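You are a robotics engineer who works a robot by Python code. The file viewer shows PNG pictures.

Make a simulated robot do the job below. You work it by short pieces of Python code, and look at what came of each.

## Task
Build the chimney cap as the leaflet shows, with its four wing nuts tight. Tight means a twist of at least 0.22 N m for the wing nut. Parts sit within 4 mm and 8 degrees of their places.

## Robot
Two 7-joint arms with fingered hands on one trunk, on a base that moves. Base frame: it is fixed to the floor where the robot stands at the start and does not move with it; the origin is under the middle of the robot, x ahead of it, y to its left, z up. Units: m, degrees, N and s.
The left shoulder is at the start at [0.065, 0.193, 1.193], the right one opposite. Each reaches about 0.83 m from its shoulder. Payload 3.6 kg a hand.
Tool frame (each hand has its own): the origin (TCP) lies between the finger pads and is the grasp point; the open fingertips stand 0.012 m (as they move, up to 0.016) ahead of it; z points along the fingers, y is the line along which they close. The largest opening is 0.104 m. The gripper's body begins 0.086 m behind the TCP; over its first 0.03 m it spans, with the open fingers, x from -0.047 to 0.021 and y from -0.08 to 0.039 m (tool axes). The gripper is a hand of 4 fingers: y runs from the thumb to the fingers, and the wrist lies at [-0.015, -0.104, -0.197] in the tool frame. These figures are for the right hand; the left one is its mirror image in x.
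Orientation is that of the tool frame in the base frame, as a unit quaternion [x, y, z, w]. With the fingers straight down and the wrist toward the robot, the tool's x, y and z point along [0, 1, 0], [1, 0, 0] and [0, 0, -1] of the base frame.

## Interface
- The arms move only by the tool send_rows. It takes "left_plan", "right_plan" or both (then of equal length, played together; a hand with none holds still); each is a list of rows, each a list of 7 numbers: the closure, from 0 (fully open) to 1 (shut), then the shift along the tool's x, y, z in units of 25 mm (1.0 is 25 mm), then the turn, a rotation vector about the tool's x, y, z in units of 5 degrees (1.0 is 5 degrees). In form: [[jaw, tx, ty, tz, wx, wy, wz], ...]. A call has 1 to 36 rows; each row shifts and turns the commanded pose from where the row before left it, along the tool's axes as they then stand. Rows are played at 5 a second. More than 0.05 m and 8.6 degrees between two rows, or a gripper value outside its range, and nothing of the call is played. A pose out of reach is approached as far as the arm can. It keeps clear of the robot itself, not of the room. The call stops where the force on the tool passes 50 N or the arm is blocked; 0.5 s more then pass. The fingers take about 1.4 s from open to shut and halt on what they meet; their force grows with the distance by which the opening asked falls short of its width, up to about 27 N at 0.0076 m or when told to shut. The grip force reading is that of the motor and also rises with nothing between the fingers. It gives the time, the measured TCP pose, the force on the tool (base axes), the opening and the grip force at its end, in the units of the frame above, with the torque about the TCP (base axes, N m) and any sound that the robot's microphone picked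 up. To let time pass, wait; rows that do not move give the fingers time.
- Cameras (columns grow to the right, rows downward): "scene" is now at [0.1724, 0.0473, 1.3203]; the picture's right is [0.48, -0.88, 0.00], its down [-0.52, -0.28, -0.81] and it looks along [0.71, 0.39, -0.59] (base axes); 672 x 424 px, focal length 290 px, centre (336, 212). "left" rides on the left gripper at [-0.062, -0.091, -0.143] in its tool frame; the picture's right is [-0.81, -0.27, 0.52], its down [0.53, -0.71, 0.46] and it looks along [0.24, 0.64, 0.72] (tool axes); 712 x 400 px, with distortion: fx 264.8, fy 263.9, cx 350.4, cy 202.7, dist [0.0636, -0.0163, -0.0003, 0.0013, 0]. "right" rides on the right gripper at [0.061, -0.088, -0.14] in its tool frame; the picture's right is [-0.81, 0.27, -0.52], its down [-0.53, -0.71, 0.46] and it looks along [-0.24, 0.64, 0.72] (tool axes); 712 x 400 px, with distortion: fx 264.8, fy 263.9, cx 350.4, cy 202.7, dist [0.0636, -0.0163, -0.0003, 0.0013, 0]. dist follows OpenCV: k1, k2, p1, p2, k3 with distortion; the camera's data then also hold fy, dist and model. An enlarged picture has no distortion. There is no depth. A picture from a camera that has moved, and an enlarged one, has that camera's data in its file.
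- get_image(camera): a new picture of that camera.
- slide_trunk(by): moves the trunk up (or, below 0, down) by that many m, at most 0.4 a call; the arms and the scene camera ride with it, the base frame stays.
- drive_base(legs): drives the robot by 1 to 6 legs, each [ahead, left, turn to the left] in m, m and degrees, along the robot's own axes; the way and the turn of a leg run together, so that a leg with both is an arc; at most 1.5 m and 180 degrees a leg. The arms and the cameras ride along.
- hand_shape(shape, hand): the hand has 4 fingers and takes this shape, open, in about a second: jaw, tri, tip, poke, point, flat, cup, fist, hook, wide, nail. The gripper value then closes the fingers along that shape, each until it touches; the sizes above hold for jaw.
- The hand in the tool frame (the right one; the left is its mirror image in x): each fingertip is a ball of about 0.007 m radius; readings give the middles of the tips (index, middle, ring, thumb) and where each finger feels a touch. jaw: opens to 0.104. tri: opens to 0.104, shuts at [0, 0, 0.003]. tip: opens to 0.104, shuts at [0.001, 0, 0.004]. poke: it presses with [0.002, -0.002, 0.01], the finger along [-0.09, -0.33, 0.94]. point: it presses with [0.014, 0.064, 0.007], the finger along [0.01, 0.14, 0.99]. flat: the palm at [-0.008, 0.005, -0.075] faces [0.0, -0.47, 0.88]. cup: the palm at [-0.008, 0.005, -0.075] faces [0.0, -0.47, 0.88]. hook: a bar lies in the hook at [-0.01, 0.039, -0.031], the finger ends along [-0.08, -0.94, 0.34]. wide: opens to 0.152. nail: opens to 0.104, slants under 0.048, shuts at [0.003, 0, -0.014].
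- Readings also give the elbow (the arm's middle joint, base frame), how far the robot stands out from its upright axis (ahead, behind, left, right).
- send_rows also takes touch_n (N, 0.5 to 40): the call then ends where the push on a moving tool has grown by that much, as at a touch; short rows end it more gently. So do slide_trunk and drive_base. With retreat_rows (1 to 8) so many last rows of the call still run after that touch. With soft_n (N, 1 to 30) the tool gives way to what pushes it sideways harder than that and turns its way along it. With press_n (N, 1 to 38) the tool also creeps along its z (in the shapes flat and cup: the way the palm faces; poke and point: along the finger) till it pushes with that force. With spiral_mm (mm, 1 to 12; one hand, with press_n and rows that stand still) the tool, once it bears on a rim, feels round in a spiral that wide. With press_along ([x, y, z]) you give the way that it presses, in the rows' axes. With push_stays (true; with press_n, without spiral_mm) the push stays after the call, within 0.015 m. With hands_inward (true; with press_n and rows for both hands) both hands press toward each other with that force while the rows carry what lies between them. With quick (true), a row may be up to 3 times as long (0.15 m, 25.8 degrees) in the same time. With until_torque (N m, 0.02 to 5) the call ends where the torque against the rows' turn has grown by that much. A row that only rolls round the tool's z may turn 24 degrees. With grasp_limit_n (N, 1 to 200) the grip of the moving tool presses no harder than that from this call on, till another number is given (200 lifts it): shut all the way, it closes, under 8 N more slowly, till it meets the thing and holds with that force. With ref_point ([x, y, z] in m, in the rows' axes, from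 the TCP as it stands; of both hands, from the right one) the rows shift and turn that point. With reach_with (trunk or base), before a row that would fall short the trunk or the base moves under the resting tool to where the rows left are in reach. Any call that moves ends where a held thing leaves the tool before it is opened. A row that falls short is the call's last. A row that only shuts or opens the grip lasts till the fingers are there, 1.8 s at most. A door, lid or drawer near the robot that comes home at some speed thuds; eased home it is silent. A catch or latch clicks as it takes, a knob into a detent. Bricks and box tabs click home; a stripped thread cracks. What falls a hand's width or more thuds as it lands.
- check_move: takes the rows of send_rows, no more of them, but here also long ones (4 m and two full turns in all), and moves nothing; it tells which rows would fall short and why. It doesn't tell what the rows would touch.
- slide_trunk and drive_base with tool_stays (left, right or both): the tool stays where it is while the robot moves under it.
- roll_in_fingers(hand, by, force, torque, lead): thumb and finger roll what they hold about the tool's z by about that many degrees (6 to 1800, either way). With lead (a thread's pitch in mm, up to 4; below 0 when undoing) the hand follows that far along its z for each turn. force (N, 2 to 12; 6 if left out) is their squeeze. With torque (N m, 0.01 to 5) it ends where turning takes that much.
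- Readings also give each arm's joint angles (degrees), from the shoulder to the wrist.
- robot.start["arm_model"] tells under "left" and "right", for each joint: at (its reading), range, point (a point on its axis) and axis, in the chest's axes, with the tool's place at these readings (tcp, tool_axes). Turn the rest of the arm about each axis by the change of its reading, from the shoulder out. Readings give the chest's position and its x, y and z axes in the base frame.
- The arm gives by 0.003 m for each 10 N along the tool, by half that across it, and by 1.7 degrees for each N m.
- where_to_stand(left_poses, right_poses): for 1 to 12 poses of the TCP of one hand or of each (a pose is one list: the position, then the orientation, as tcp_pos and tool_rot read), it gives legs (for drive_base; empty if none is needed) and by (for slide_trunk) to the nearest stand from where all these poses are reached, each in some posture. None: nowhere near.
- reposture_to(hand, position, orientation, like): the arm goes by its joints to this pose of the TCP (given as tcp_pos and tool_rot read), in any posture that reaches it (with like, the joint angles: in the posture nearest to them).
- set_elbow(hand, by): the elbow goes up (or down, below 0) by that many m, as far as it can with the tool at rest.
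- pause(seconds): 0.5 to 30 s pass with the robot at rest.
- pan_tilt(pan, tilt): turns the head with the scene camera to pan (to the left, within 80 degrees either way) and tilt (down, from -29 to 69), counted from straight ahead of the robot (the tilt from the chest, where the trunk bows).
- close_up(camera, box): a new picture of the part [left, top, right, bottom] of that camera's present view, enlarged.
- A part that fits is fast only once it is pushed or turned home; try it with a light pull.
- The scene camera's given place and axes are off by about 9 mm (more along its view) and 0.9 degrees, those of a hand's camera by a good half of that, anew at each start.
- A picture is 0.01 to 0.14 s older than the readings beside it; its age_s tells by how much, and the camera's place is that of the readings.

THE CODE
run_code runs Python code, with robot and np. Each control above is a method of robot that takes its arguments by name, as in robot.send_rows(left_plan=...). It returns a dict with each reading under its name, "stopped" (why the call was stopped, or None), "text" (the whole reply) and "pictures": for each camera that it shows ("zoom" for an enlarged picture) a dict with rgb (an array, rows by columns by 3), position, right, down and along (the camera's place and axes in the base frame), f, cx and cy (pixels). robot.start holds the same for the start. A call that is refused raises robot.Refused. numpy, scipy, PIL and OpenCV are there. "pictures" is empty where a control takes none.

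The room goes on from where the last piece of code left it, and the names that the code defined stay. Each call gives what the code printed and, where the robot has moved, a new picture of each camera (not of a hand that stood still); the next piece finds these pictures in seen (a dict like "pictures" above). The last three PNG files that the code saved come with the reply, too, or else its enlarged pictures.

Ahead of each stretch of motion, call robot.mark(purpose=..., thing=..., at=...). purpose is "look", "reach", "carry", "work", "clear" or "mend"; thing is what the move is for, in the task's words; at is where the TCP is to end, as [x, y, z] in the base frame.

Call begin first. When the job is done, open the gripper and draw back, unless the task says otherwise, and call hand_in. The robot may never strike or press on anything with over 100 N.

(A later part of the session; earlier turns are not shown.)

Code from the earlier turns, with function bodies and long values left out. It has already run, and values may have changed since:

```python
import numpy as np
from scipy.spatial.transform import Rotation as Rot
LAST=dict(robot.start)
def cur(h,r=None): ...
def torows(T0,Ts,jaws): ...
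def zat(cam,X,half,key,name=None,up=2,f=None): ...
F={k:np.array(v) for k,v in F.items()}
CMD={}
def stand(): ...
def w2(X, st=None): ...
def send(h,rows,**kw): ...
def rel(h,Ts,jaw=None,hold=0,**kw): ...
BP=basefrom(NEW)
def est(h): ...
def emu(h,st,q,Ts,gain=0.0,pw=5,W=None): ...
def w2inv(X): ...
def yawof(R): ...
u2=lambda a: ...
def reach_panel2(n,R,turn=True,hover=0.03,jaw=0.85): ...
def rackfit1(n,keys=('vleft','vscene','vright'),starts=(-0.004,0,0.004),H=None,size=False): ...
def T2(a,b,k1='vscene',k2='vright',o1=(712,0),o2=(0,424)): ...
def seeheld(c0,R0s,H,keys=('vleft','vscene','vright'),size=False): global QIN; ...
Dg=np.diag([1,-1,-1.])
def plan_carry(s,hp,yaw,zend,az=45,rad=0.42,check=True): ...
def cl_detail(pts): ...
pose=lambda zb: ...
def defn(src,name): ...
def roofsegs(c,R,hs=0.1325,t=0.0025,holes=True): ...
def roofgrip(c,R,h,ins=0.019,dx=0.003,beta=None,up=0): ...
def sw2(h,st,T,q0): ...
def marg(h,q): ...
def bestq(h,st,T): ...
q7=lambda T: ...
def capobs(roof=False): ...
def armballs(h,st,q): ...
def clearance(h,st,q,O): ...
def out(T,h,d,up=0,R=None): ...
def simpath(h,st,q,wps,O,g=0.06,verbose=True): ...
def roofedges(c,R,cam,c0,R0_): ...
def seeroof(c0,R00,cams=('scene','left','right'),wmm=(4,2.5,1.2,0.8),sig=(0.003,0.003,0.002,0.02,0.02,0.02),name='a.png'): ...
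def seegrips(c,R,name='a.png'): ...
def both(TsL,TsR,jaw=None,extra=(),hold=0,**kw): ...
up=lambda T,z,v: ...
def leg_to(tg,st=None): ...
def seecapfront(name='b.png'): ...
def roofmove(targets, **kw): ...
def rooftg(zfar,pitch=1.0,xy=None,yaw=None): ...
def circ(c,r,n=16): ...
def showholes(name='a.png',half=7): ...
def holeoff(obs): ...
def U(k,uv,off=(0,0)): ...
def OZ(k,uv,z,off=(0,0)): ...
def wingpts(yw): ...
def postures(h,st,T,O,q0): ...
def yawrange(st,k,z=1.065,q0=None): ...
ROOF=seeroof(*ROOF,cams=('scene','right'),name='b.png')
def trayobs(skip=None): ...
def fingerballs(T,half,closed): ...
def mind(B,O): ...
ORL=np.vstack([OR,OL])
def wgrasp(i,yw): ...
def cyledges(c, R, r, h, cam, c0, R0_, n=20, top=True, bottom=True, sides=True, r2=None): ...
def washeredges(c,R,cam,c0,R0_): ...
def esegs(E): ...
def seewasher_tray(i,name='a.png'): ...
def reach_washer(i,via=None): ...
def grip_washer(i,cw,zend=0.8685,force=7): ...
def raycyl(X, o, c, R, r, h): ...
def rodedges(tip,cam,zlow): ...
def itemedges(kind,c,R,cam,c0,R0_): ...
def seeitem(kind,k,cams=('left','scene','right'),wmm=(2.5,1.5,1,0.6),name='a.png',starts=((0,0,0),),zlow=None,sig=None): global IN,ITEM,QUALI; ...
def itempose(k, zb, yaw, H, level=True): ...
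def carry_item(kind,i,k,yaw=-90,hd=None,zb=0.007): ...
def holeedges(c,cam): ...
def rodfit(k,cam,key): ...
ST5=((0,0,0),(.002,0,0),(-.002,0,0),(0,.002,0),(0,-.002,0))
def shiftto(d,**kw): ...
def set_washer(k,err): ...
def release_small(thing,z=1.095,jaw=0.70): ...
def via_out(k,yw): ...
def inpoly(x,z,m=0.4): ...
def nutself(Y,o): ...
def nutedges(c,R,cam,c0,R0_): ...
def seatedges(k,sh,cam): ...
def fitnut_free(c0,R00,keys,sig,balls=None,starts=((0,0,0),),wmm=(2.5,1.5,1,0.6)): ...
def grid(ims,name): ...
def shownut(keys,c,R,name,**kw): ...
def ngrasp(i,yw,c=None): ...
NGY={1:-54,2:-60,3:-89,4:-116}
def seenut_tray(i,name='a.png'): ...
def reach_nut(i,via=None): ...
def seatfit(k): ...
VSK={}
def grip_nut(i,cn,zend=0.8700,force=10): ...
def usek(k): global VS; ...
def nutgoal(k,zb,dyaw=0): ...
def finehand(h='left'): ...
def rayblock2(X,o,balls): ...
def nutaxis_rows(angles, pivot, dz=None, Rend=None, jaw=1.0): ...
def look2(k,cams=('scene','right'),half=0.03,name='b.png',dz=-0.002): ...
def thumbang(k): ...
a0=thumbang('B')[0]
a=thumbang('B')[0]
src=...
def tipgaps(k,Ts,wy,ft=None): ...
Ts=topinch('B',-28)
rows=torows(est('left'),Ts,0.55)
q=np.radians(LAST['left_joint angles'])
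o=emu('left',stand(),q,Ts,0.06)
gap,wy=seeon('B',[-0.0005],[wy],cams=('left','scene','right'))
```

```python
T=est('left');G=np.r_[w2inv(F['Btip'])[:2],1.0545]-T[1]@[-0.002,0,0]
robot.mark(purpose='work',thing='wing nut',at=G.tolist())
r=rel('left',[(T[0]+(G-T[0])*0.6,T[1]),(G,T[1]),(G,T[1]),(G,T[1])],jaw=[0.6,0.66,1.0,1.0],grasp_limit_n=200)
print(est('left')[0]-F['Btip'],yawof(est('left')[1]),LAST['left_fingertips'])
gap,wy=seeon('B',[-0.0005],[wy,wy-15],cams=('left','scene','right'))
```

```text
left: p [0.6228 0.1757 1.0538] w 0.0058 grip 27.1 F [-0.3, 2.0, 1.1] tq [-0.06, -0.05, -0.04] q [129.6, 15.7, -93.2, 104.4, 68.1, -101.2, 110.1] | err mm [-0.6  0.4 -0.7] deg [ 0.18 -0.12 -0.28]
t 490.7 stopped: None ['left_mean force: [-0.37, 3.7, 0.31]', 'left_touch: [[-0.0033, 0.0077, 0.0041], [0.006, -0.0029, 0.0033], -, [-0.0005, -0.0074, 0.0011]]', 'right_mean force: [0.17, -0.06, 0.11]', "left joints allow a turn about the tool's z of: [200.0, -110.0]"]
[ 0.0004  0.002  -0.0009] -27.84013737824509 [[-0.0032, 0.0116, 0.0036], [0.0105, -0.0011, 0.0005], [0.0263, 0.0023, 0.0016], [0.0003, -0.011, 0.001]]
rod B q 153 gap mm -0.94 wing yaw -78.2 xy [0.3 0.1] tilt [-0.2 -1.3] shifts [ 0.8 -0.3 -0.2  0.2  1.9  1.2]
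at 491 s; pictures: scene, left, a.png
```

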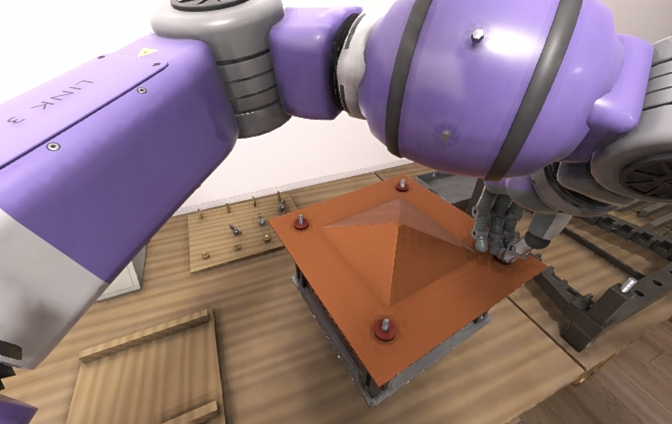

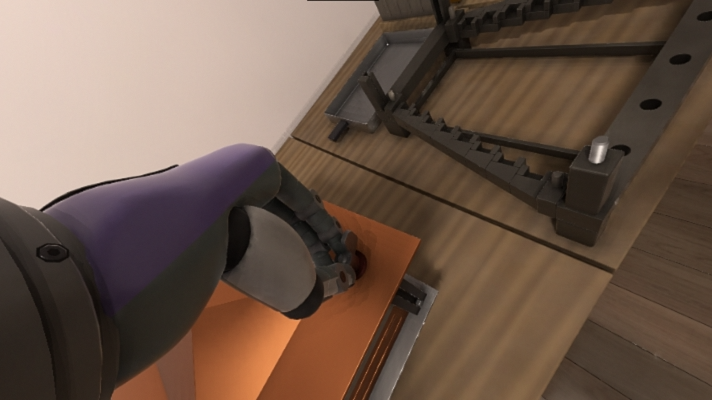

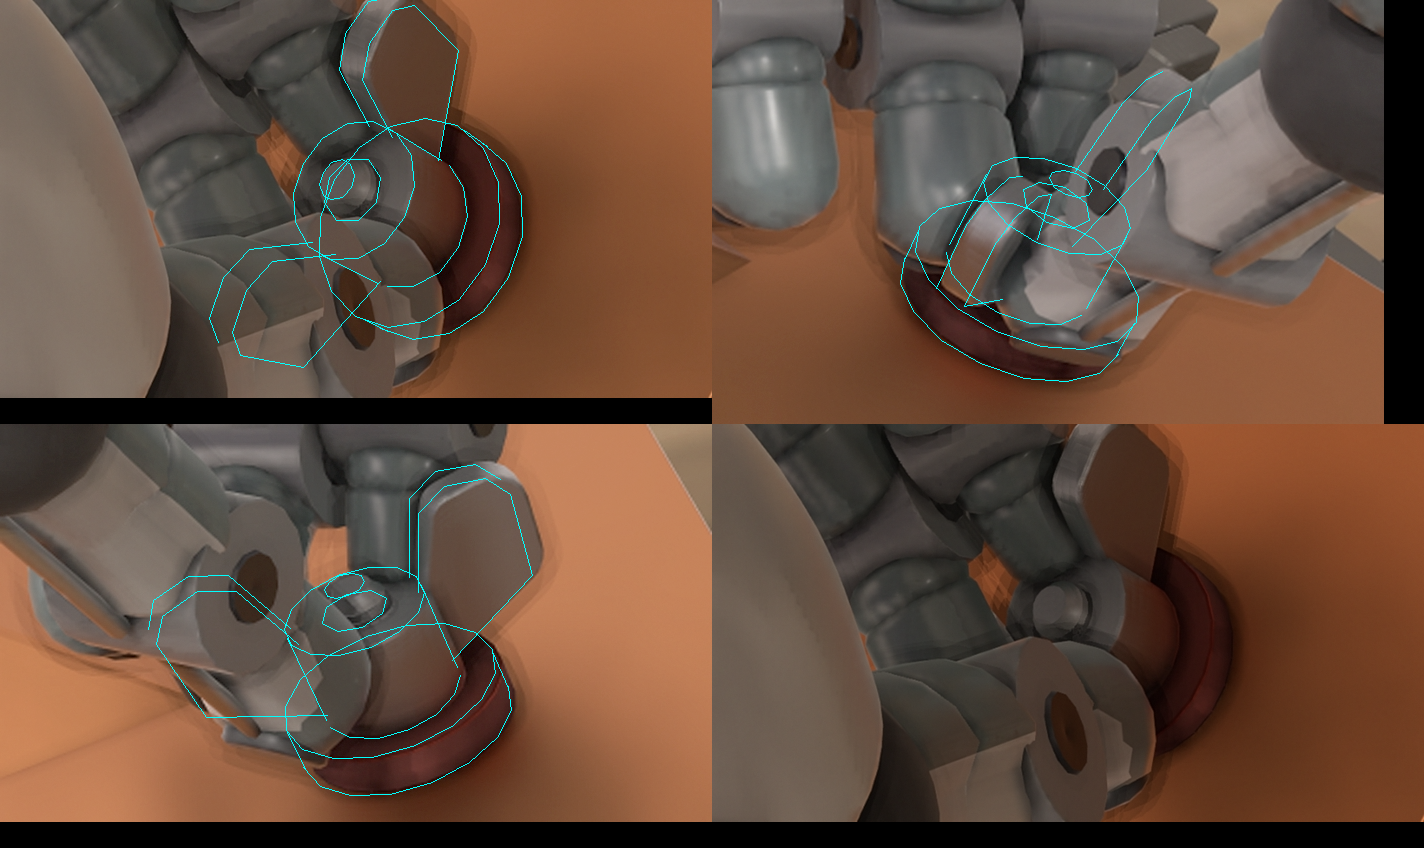

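```python
T=est('left');ref=T[1].T@(np.r_[w2inv(F['Btip'])[:2],T[0][2]]-T[0]);print(ref)
rows=[[1.0,0,0,0,0,0,4/5]]*26
robot.mark(purpose='work',thing='wing nut',at=T[0].tolist())
CMD['left']=T
r=send('left',rows,until_torque=0.30,ref_point=[float(ref[0]),float(ref[1]),0.0])
print(r['text'][:0],est('left')[0]-F['Btip'],yawof(est('left')[1]),LAST['left_fingertips'])
y=yawof(est('left')[1])
gap,wy=seeon('B',[-0.0005],[y-48,y-38,y-28],cams=('left','scene','right'))
```

```text
[-0.002   0.0005  0.    ]
left: p [0.6265 0.1701 1.0565] w 0.0 grip 26.8 F [5.1, -4.2, 3.9] tq [0.04, -0.03, 0.15] q [118.5, 32.2, -81.6, 93.6, 103.6, -63.8, -18.8] | err mm [ 3.5 -5.5  2.8] deg [  -0.31   -0.4  -103.49]
t 498.0 stopped: None ['left_touch: [[-0.0052, 0.0079, 0.0049], -, -, [-0.0083, -0.0055, 0.0066]]', "left joints allow a turn about the tool's z of: [90.0, -210.0]"]
 [ 0.0035 -0.0029  0.0018] -131.4095613210888 [[-0.0054, 0.0082, 0.0054], [0.0098, -0.0104, -0.002], [0.0266, -0.0009, 0.0006], [-0.0121, -0.0008, -0.0007]]
rod B q 82 gap mm 0.16 wing yaw -166.0 xy [-1.3 -0.1] tilt [ 2.3 -4. ] shifts [-0.5 -0.2 -0.2  1.   0.5  0.3]
at 498 s; pictures: scene, left, a.png
```

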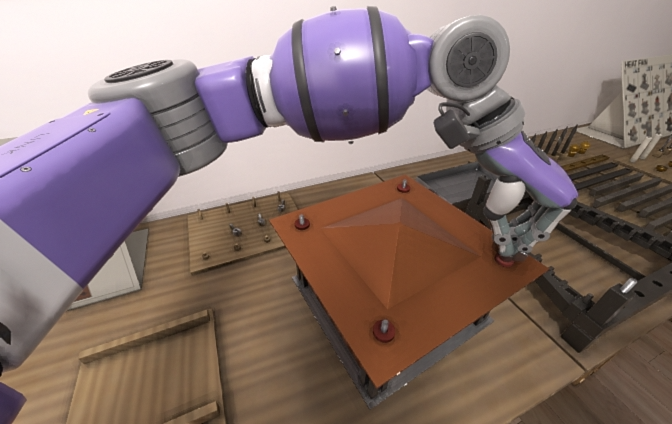

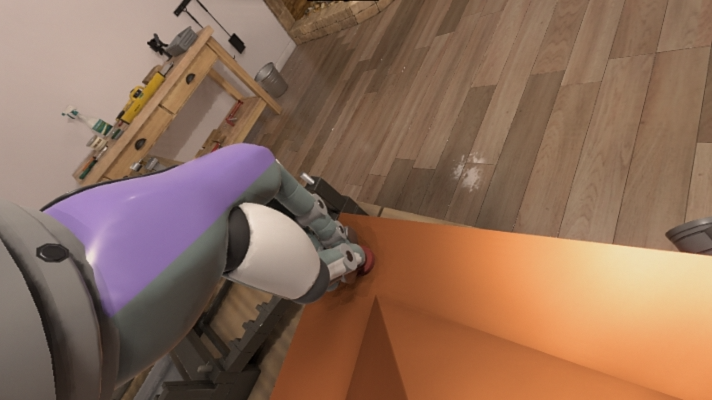

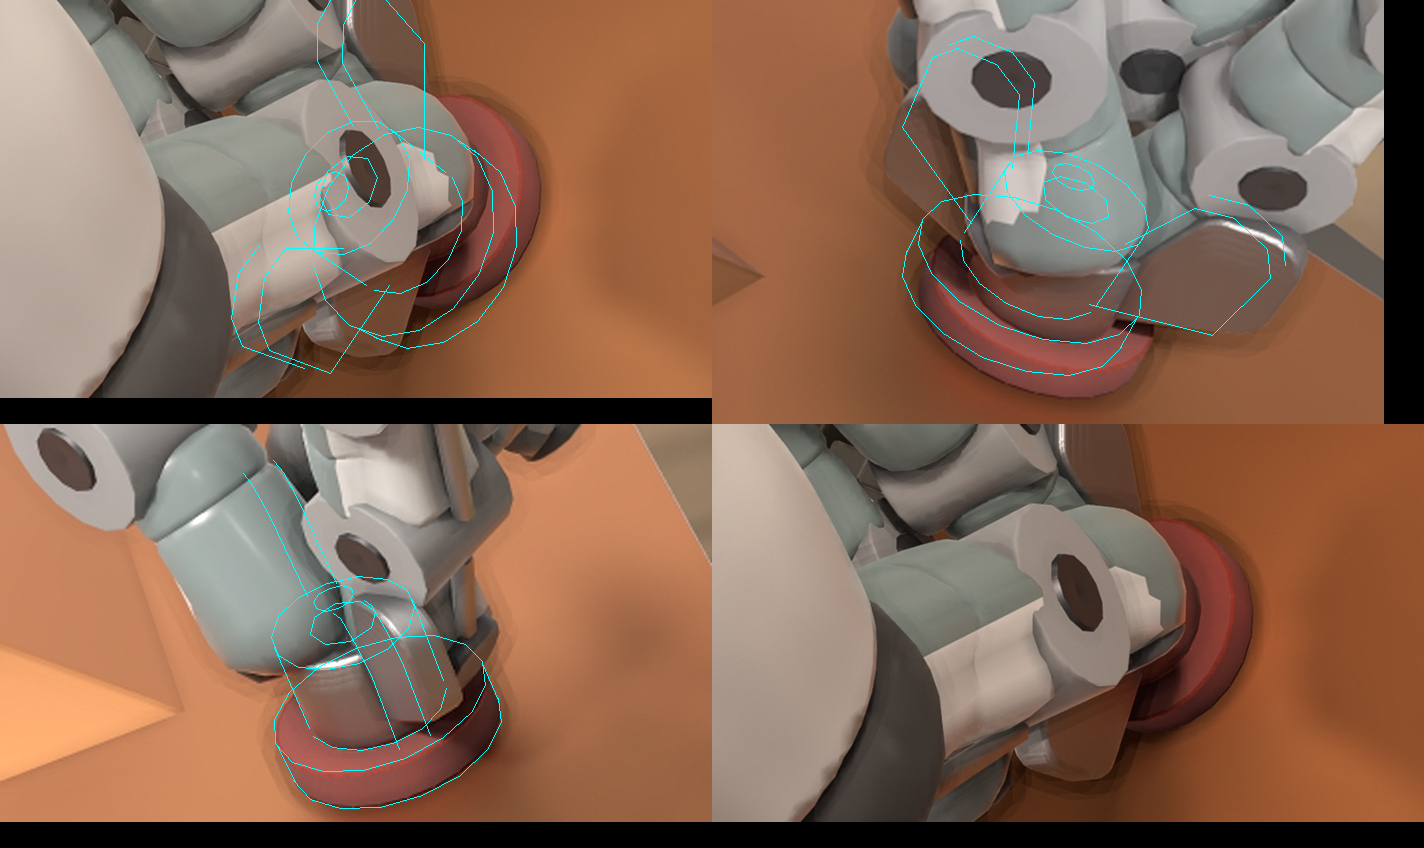

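```python
r=release_small('wing nut',z=1.095,jaw=0.55)
print(ROOF)
gap,wy=seeon('B',[-0.0005],[-166,-150],cams=('scene','right','left'))
```

```text
left: p [0.6251 0.1711 1.0931] w 0.0468 grip 0.1 F [-0.2, -0.2, 0.6] tq [-0.01, 0.02, 0.04] q [121.2, 31.3, -78.9, 92.0, 106.1, -67.8, -18.3] | err mm [-0.9  0.4 -1.9] deg [-0.02  0.23 -0.17]
t 501.2 stopped: None ["left joints allow a turn about the tool's z of: [80.0, -200.0]"]
(array([0.7043, 0.2825, 1.035 ]), array([[ 0.9891, -0.147 ,  0.0063],
       [ 0.147 ,  0.9891, -0.0006],
       [-0.0061,  0.0016,  1.    ]]))
rod B q 308 gap mm -0.35 wing yaw -152.5 xy [-0.   0.2] tilt [-0.8 -0.5] shifts [ 1.8 -1.3 -0.3  0.1  1.7 -0.7]
at 501 s; pictures: scene, left, a.png
```

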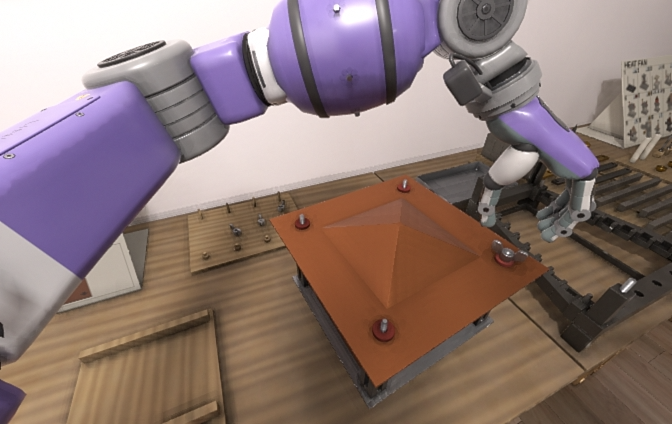

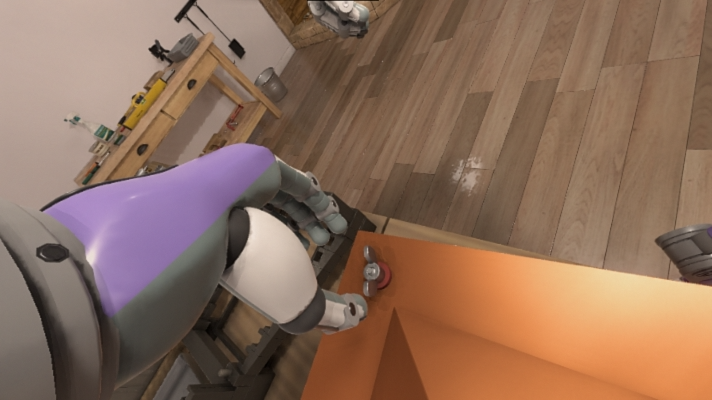

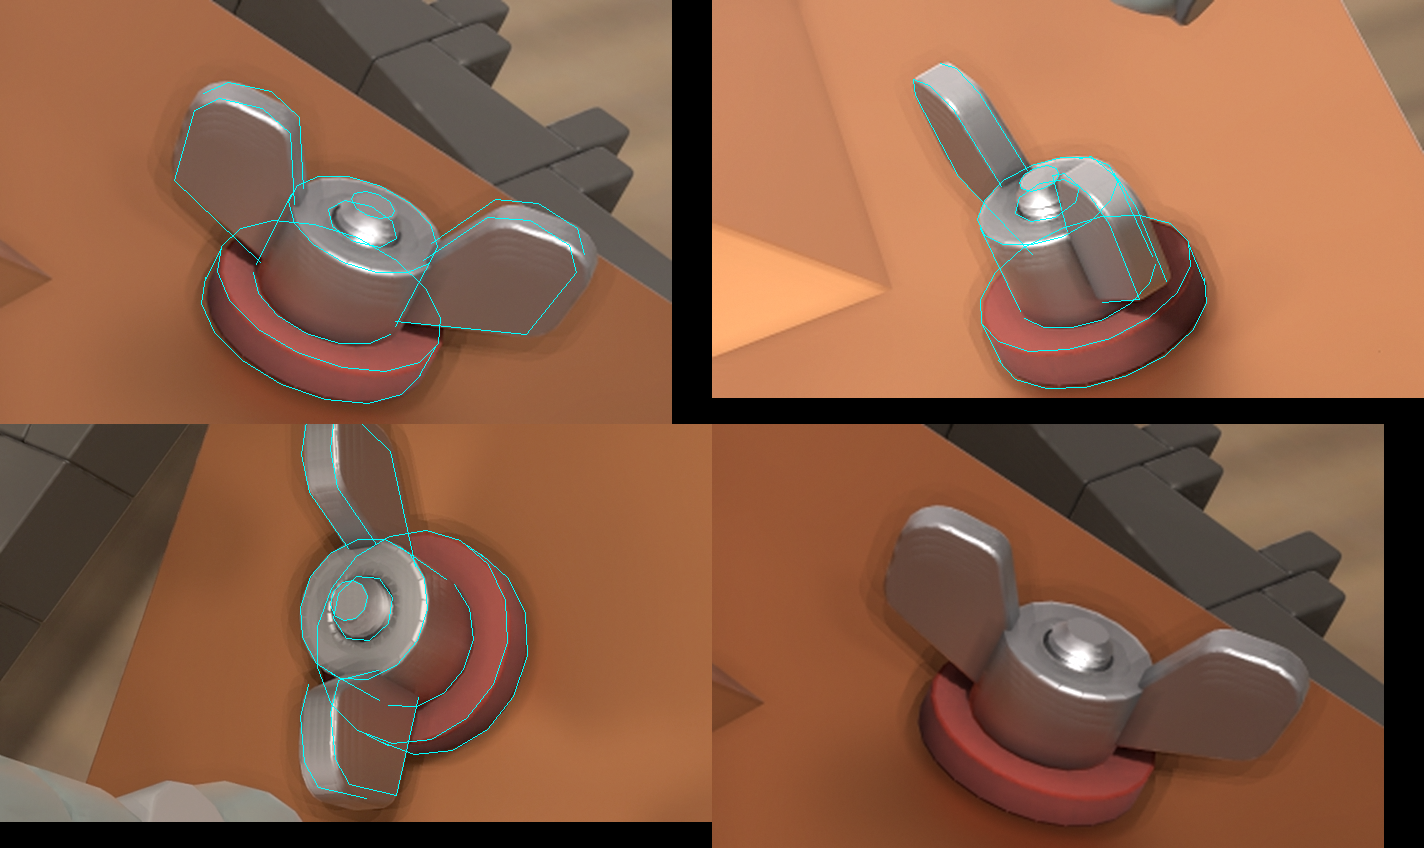

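```python
print({k:F[k+'tip'] for k in 'ABCD'},BP,LAST['chest position'])
for k in 'ACD':
    usek(k);seatfit(k)
```

```text
{'A': array([0.5951, 0.3617, 1.0545]), 'B': array([0.6225, 0.1736, 1.0545]), 'C': array([0.8107, 0.201 , 1.0545]), 'D': array([0.7833, 0.3891, 1.0545])} [0.7029 0.2813 8.2836] [0.3509, 0.5437, 1.1984]
A q 115 washer off [-0.49  0.17  2.19] shifts [-1.5 -1.4  0.7 -0.1]
C q 80 washer off [-1.41 -2.66 -0.28] shifts [-0.1  0.1  0.3  1.5]
D q 97 washer off [ 2.84 -0.65  0.99] shifts [ 1.7 -1.7  0.2 -0.6]
at 501 s; pictures: 2741_zoom.png, 2743_zoom.png, 2745_zoom.png
```

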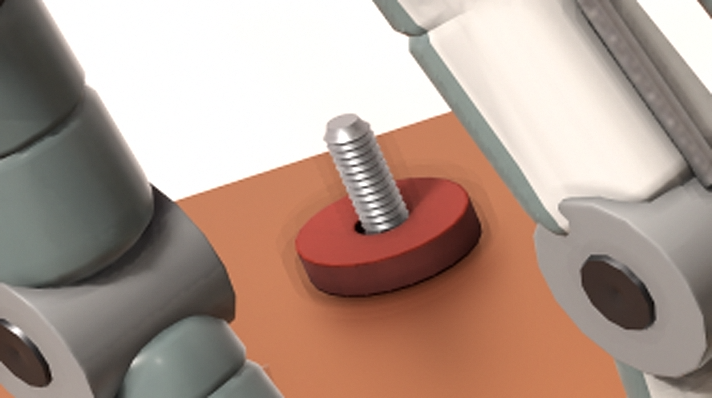

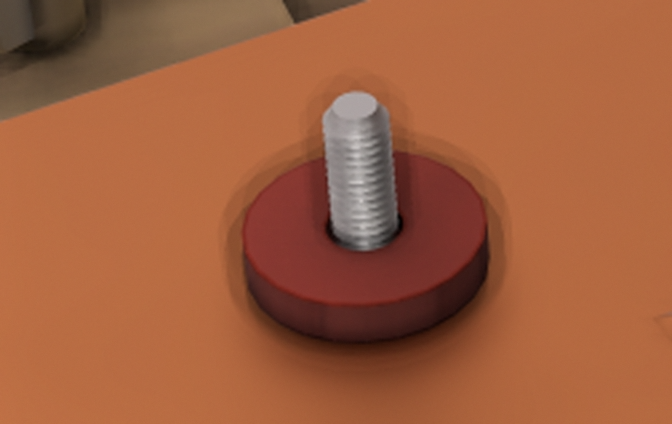

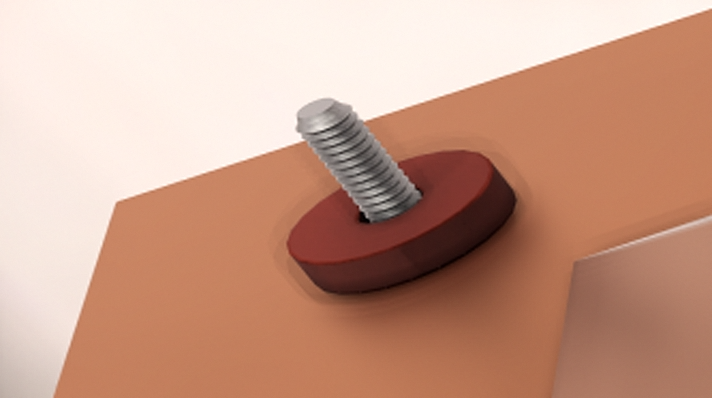

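```python
src='''
def rodshift(k,cam,nut=None):
    tip=F[k+'tip'];f=full(cam);o,Rc=campose(f);key='r'+k+cam;mid=tip-[0,0,0.009];zat(cam,mid,max(12,0.034*f['f']/((tip-o)@Rc[:,2])),key,f=f);o=campose(P[key])[0]
    v=o-mid;n=np.array([-v[1],v[0],0]);n/=np.linalg.norm(n);up=np.cross(v,n);up/=np.linalg.norm(up);vs={**VS0,**VSK[k]}[cam]
    cn=np.r_[tip[:2],ZR+WH+NH-0.0002]
    def model(x,cm,xs):
        sh=n*(x[0]+vs[0])+up*(x[1]+vs[1]);E=seatedges(k,sh,cm)
        if nut is None: return E+rodedges(tip+sh,cm,ZR+WH+0.002)
        return E+nutedges(cn+sh,Rz(nut),cm,cn,Rz(nut))
    best=None
    for s in (-0.003,0,0.003):
        for t in (-0.003,0,0.003):
            x=edgefit(model,np.array([t,s]),[key],np.array([0.005,0.005]),(2,1.2,0.8,0.5),None,False,xprior=np.zeros(2),step=0.002)
            if best is None or QUAL>best[0]: best=(QUAL,x)
    x=best[1];print(k,cam,'q',round(best[0]),(x*1000).round(1),end=' | ');return best[0],x,n,up
'''
defn(src,'rodshift')
src='''
def recap(obs,apply=True):
    global BP
    c=np.array(BP[:2]);A=[];b=[]
    for k,(q,x,n,up),w in obs:
        d=F[k+'tip'][:2]-c
        for e,y in ((n,x[0]),(up,x[1])): A.append(w*np.array([e[0],e[1],-e[0]*d[1]+e[1]*d[0]]));b.append(w*y)
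    A=np.array(A);b=np.array(b);s=least_squares(lambda z:(A@z-b)*1000,np.zeros(3),loss='soft_l1',f_scale=0.4,x_scale=[1e-3,1e-3,1e-2]).x
    print();print('cap moved mm',(s[:2]*1000).round(1),'deg',np.degrees(s[2]).round(2),'res',((A@s-b)*1000).round(1))
    if apply:
        for k in 'ABCD': F[k+'tip']=np.r_[c+s[:2]+(Rz(np.degrees(s[2]))[:2,:2]@(F[k+'tip'][:2]-c)),F[k+'tip'][2]]
        BP=np.array([c[0]+s[0],c[1]+s[1],BP[2]+np.degrees(s[2])])
    return s
'''
defn(src,'recap')
WY={'B':-152.5}
obs=[(k,rodshift(k,cm,WY.get(k)),1.0 if cm=='scene' else 0.5) for k in 'ABCD' for cm in ('scene','right') if not (k=='A' and cm=='right')]
s=recap(obs,apply=False)
```

```text
A scene q 68 [-1.4 -0.3] | B scene q 102 [ 2.1 -1.4] | B right q 99 [-0.3  0. ] | C scene q 66 [ 3.4 -0.2] | C right q 73 [3.2 0.6] | D scene q 73 [1.8 0.9] | D right q 64 [3.7 1.3] | 
cap moved mm [-0.7 -0.8] deg -1.03 res [-0.   0.2 -0.1  0.3 -0.4 -0.7  0.1  0.2 -0.4 -0.8  0.   0.2 -0.6 -0.6]
at 501 s; pictures: 2755_zoom.png, 2757_zoom.png, 2759_zoom.png
```

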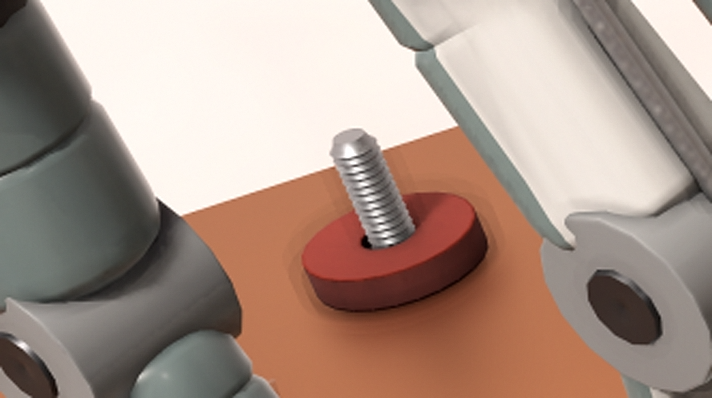

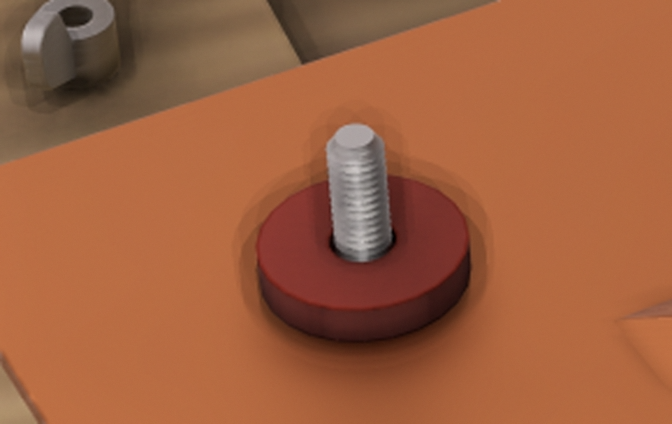

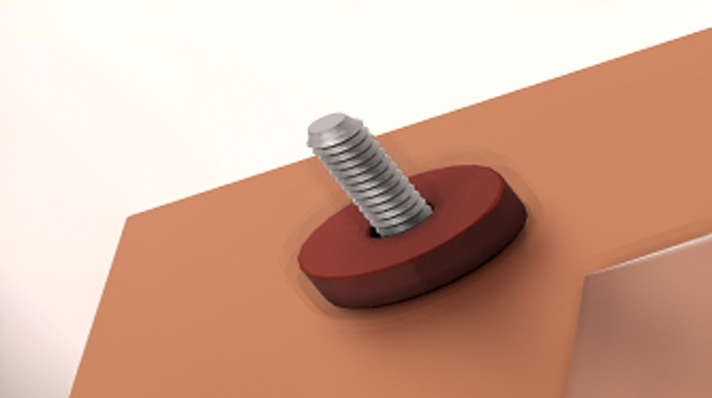

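```python
s=recap(obs,apply=True)
for k in 'ABCD':
    for cm in ('scene','right'):
        if k=='A' and cm=='right': continue
        q,x,n,up=rodshift(k,cm,WY.get(k));VSK[k][cm]=VSK[k][cm]+x
print({k:F[k+'tip'] for k in 'ABCD'})
cn=reach_nut(2,via_out('B',NGY[2]));print(cn)
```

```text
cap moved mm [-0.7 -0.8] deg -1.03 res [-0.   0.2 -0.1  0.3 -0.4 -0.7  0.1  0.2 -0.4 -0.8  0.   0.2 -0.6 -0.6]
A scene q 70 [-0.  -0.2] | B scene q 95 [ 0.1 -0.3] | B right q 96 [0.7 1.4] | C scene q 65 [-0.1 -0.2] | C right q 68 [0.8 1.5] | D scene q 78 [-0.1 -0.2] | D right q 65 [1.1 1.3] | {'A': array([0.5959, 0.3628, 1.0545]), 'B': array([0.6199, 0.1742, 1.0545]), 'C': array([0.8085, 0.1982, 1.0545]), 'D': array([0.7845, 0.3868, 1.0545])}
emu margin 37 clear 0.066
left: p [1.0185 0.4801 0.8957] w 0.0319 grip 0.0 F [-0.2, -0.5, -0.4] tq [0.0, 0.01, 0.01] q [98.5, 83.6, -88.4, 85.5, 94.5, -37.6, -9.0] | err mm [-0.5 -1.  -1.1] deg [ 0.39 -0.13 -0.34]
t 505.9 stopped: None ["left joints allow a turn about the tool's z of: [70.0, -170.0]"]
nut 2 q 75 off mm [-2.1  0.7  1.1] yaw off 0.1
(array([1.0175, 0.4827, 0.8708]), np.float64(30.059636104360084))
at 506 s; pictures: scene, left, a.png
```

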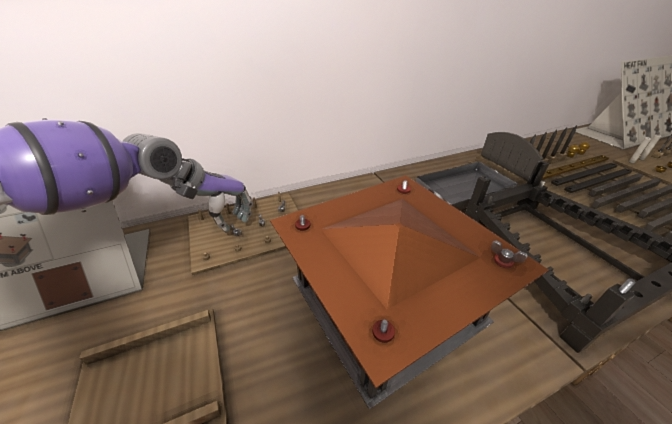

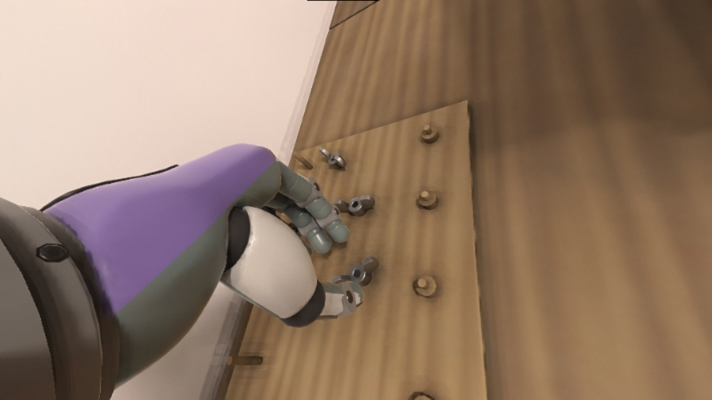

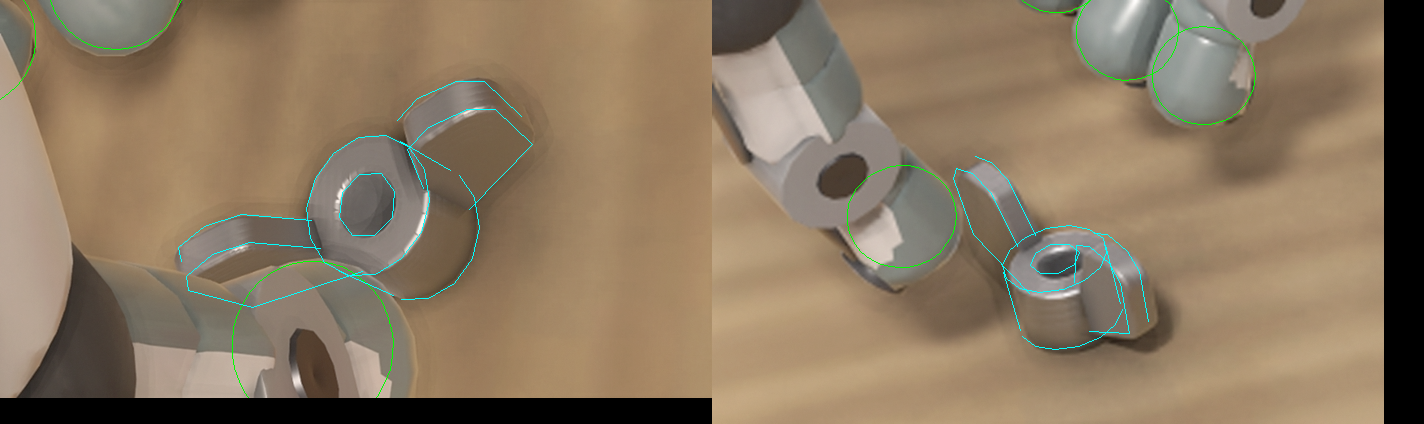

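```python
r=grip_nut(2,cn)
print(LAST['left_fingertips'])
T=est('left')
zat('left',T[0],48,'vleft');zat('scene',T[0],20,'vscene')
q,x,(c,R)=fitnut_free(w2(T[0]+T[1]@[0.0019,0,0.0005]),T[1]@Dg,['vleft'],[0.003,0.003,0.001,0.02,0.02,0.1],finehand(),starts=((0,0,0),),wmm=(2.5,1.5,1,0.6))
IN=(T[1].T@(c-w2(T[0])),T[1].T@R);print(q,(IN[0]*1000).round(1),np.degrees(Rot.from_matrix(IN[1]@Dg).as_rotvec()).round(1));shownut(['vleft','vscene'],c,R,'a.png')
```

```text
left: p [1.0171 0.4805 0.8697] w 0.0322 grip 0.0 F [-1.0, 0.7, 0.7] tq [0.01, 0.03, -0.02] q [95.3, 82.4, -89.3, 83.8, 96.3, -33.4, -10.7] | err mm [-0.3 -1.1 -0.3] deg [ 0.08  0.14 -0.45]
t 508.1 stopped: stopped in row 7 (left hand): the force on the tool changed by as much as was asked; the commanded pose now lies on the row's line, as far along as the tool got ['left_touch: [-, -, -, [-0.004, -0.027, 0.0113]]', "left joints allow a turn about the tool's z of: [70.0, 0.0]", "stopped in row 7 (left hand): the force on the tool changed by as much as was asked; the commanded pose now lies on the row's line, as far along as the tool got"]
left: p [1.0171 0.4807 0.8699] w 0.0053 grip 7.1 F [0.2, 0.8, 0.4] tq [-0.01, 0.04, -0.01] q [95.3, 82.4, -89.3, 83.9, 96.3, -33.4, -10.6] | err mm [-0.3 -0.9 -0.1] deg [ 0.08  0.14 -0.45]
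t 510.0 stopped: None ['left_mean force: [-0.11, -0.03, 0.92]', 'left_touch: [[-0.0031, 0.0053, 0.0043], [0.007, 0.0062, 0.0047], [0.0205, 0.0026, 0.0009], [0.0025, -0.006, 0.0032]]', 'right_mean force: [-0.04, 0.07, -0.04]', "left joints allow a turn about the tool's z of: [70.0, 0.0]"]
[[-0.0061, 0.0096, 0.0038], [0.0107, 0.0086, 0.0043], [0.0289, 0.0039, 0.001], [0.0001, -0.0107, 0.003]]
44.65006092703086 [-0.1 -2.  -3. ] [-1.2  0.1 -1.1]
at 510 s; pictures: scene, left, a.png
```

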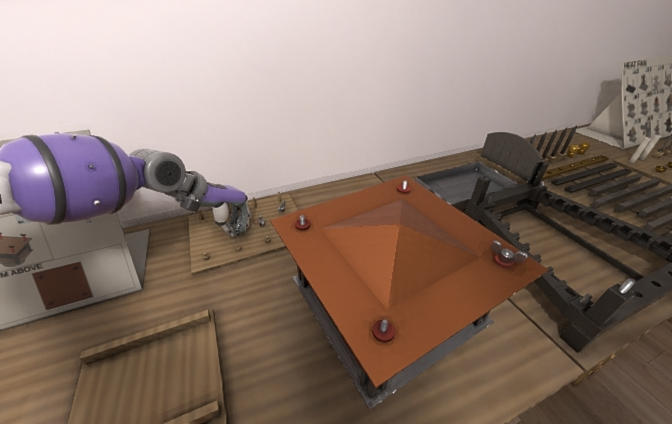

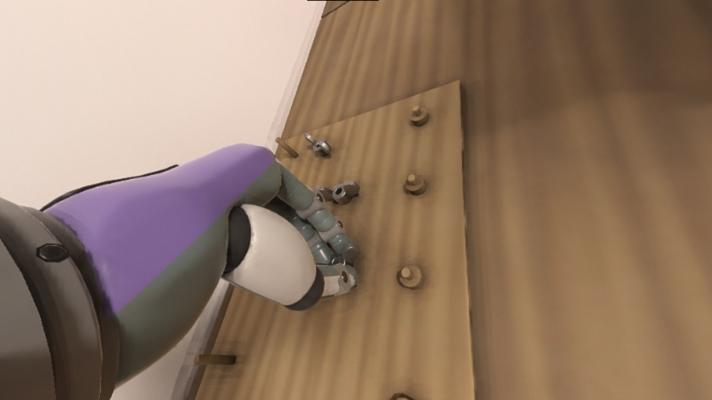

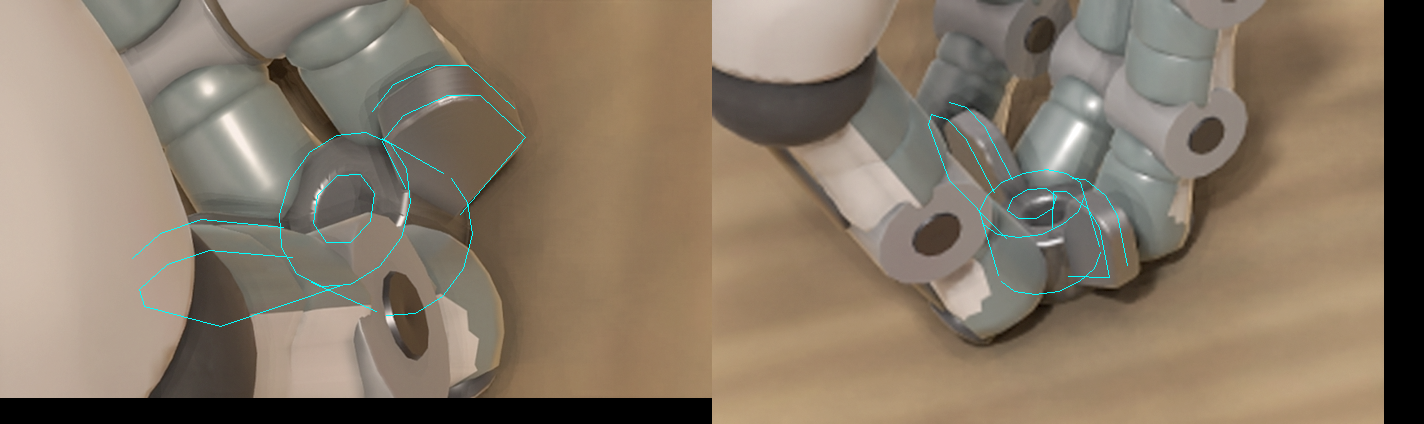

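```python
cam=np.array([-0.062,-0.091,-0.143]);p=cam+(IN[0]-cam)*(0.0-cam[2])/(IN[0][2]-cam[2]);IN=(p,IN[1]);print(p)
r=carry_item('n',2,'C',-90,zb=0.005)
usek('C');IN0=IN
err=seeitem('n','C',starts=ST5,sig=[0.003,0.003,0.002,0.02,0.02,0.08])
```

```text
[ 0.0013 -0.0001  0.    ]
emu margin 44 clear 0.052
left: p [0.8129 0.1991 1.073 ] w 0.007 grip 6.6 F [-0.4, 0.1, -1.5] tq [-0.02, 0.04, 0.0] q [116.2, 46.1, -75.9, 88.5, 86.2, -67.3, 5.7] | err mm [5.7 0.7 2.5] deg [-0.11 -0.11  0.46]
t 514.1 stopped: None ['left_touch: [[-0.0028, 0.0053, 0.0032], [0.0079, 0.0058, 0.0031], -, [0.0016, -0.0062, 0.0027]]', "left joints allow a turn about the tool's z of: [70.0, -150.0]"]
q 274 bottom centre minus tip mm [ 6.4 -0.5  6.1] tilt [-2.6  1.3] view shifts [ 0.2  0.6  0.  -0.1 -0.2 -2. ] in hand [1.7 0.4 1.1] [-1.2  2.7  4.8]
at 514 s; pictures: scene, left, a.png
```

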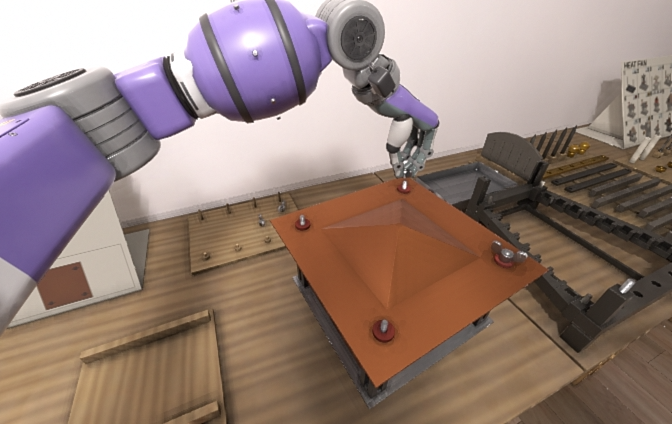

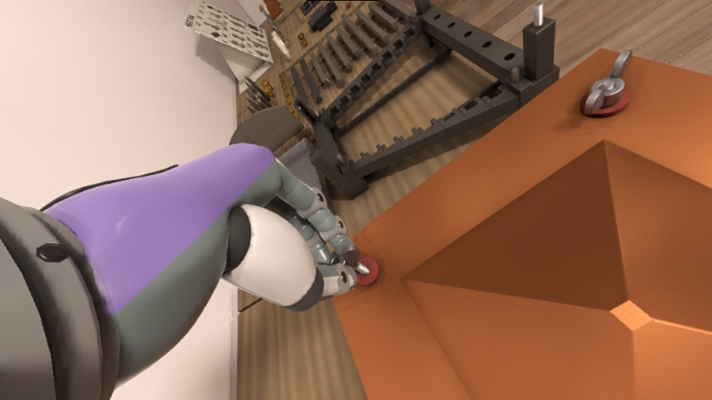

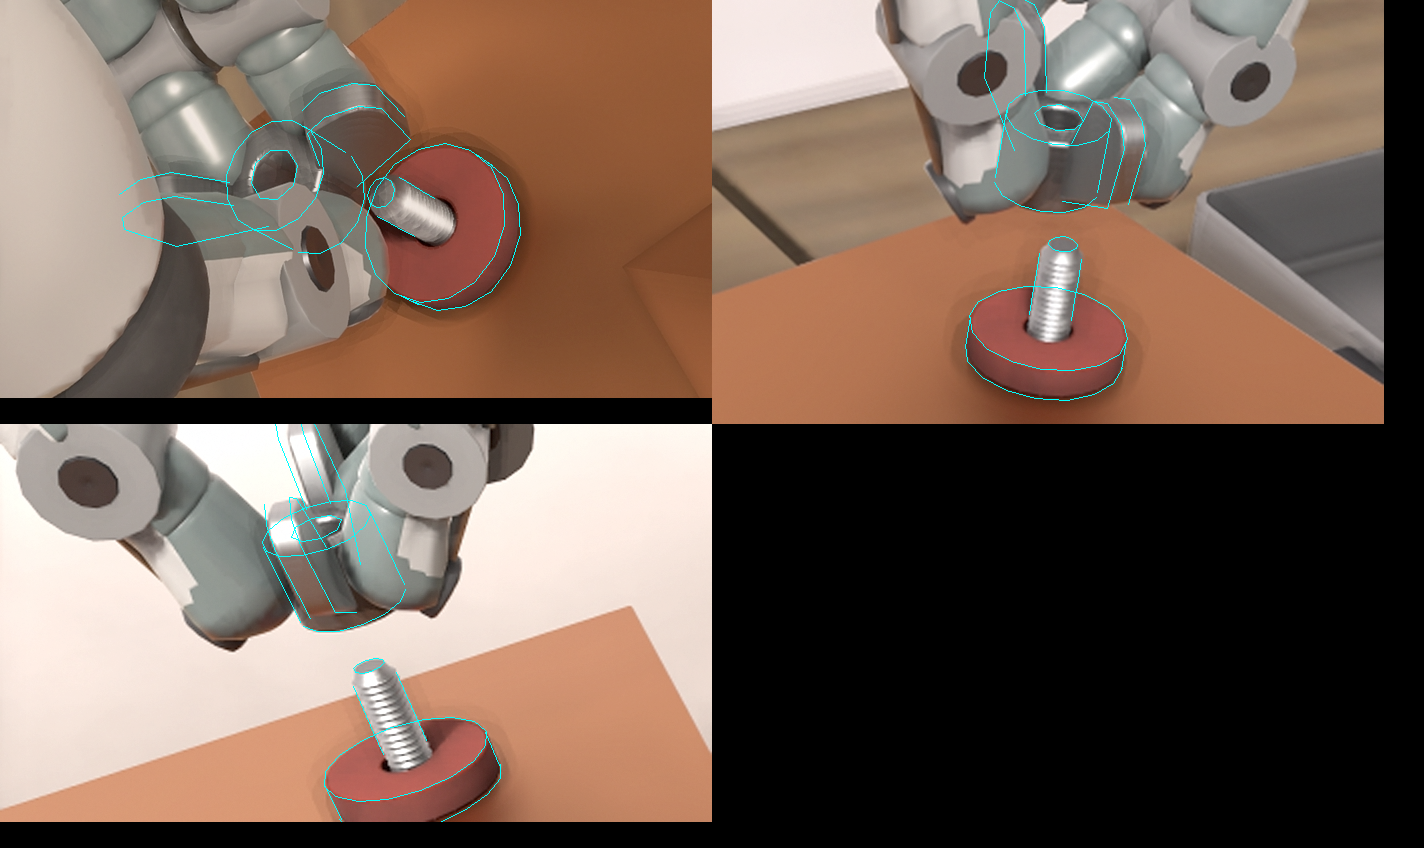

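```python
d=-err/1000+[0,0,0.0015]
r=shiftto([d*[0.7,0.7,0.5],d])
err=seeitem('n','C',sig=[0.002,0.002,0.002,0.02,0.02,0.08])
```

```text
left: p [0.806  0.2002 1.0692] w 0.0047 grip 7.8 F [-0.3, -0.1, -0.1] tq [0.01, -0.01, 0.01] q [115.7, 46.4, -76.1, 90.3, 85.3, -66.9, 7.2] | err mm [-0.3  1.4  1.1] deg [-0.09 -0.17 -0.07]
t 514.9 stopped: None ['left_touch: [[-0.0041, 0.004, 0.0041], [0.0072, 0.0062, 0.0038], -, [0.0009, -0.0067, 0.0033]]', "left joints allow a turn about the tool's z of: [80.0, -160.0]"]
q 250 bottom centre minus tip mm [-1.2  0.7  1.1] tilt [0.8 1.2] view shifts [ 0.7 -0.2 -0.  -0.1 -0.  -2. ] in hand [2.  0.4 1.5] [-1.1 -0.8  6. ]
at 515 s; pictures: scene, left, a.png
```

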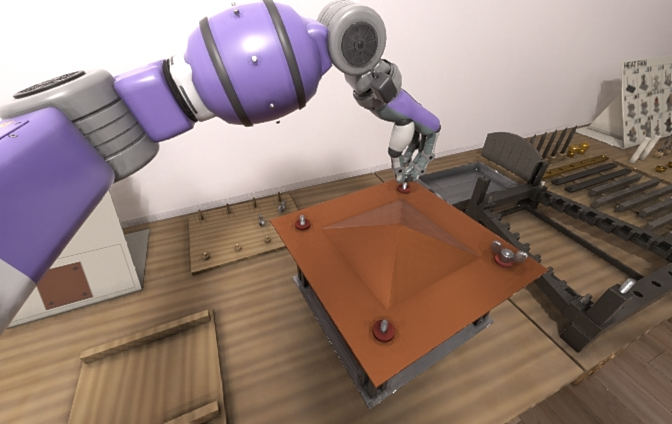

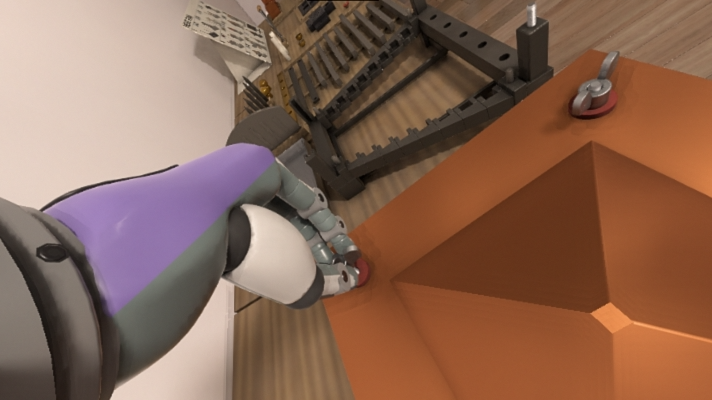

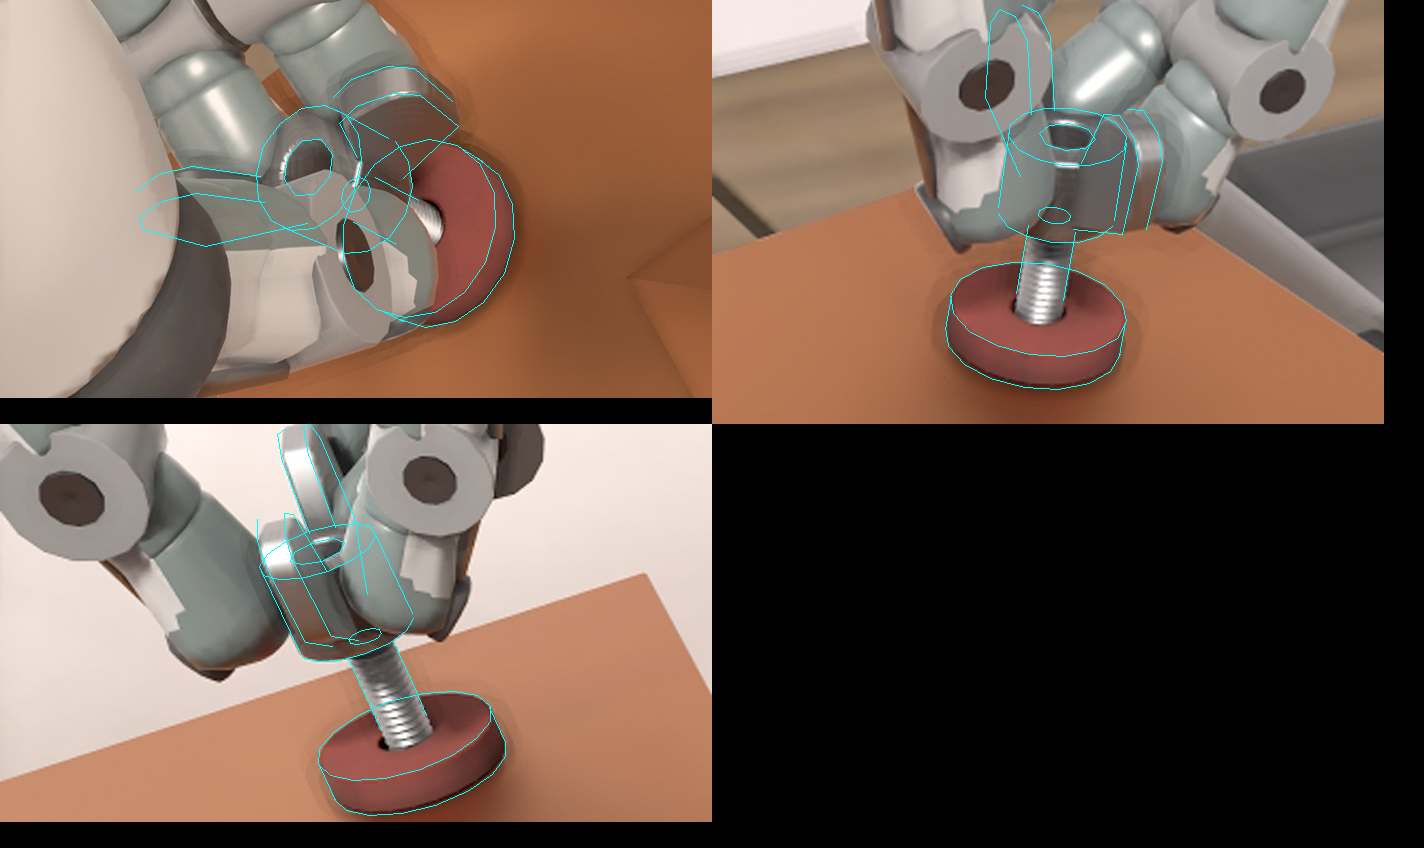

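```python
src='''
def slidedown(k,err,turns=(0,0,0,6,10,10,4,0),press=3):
    T=est('left');d=T[1].T@np.r_[-err[:2]/1000,0]/0.025
    rows=[[1.0,float(d[0]),float(d[1]),0,0,0,0]]+[[1.0,0,0,0,0,0,a/5] for a in turns]+[[1.0,0,0,0,0,0,0]]
    robot.mark(purpose='work',thing='wing nut',at=(T[0]-[0,0,0.0115]).tolist());CMD['left']=(T[0]-np.r_[err[:2]/1000,0],Rz(-sum(turns))@T[1])
    r=send('left',rows,press_n=press,ref_point=[float(IN[0][0]),float(IN[0][1]),0.0])
    print('sank mm',((est('left')[0]-T[0])*1000).round(1),'TCP z',est('left')[0][2].round(4),'yaw',round(yawof(est('left')[1]),1));return r
'''
defn(src,'slidedown')
r=slidedown('C',err)
y=yawof(est('left')[1])
gap,wy=seeon('C',[0.0034],[y+90,y+80],cams=('scene','right','left'))
```

```text
left: p [0.8062 0.1998 1.0567] w 0.0068 grip 9.8 F [0.4, -0.8, 3.3] tq [-0.01, -0.02, -0.01] q [111.3, 41.0, -69.7, 74.3, 103.0, -74.7, -35.6] | err mm [ -0.5   1.  -11.5] deg [-0.18 -0.01 -0.28]
t 517.4 stopped: None ['left_mean force: [0.45, -0.25, 1.39]', 'left_touch: [[-0.0036, 0.0046, 0.003], [0.0059, 0.0054, 0.0042], -, [0.0009, -0.0063, 0.003]]', 'right_mean force: [0.13, 0.03, 0.36]', "left joints allow a turn about the tool's z of: [50.0, -190.0]"]
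sank mm [  1.8   0.3 -11.7] TCP z 1.0565 yaw -119.6
rod C q 174 gap mm 3.34 wing yaw -33.7 xy [-0.4  0.1] tilt [-0.3  0.2] shifts [-0.2  0.4 -0.2 -1.8 -0.6 -0.1]
at 517 s; pictures: scene, left, a.png
```

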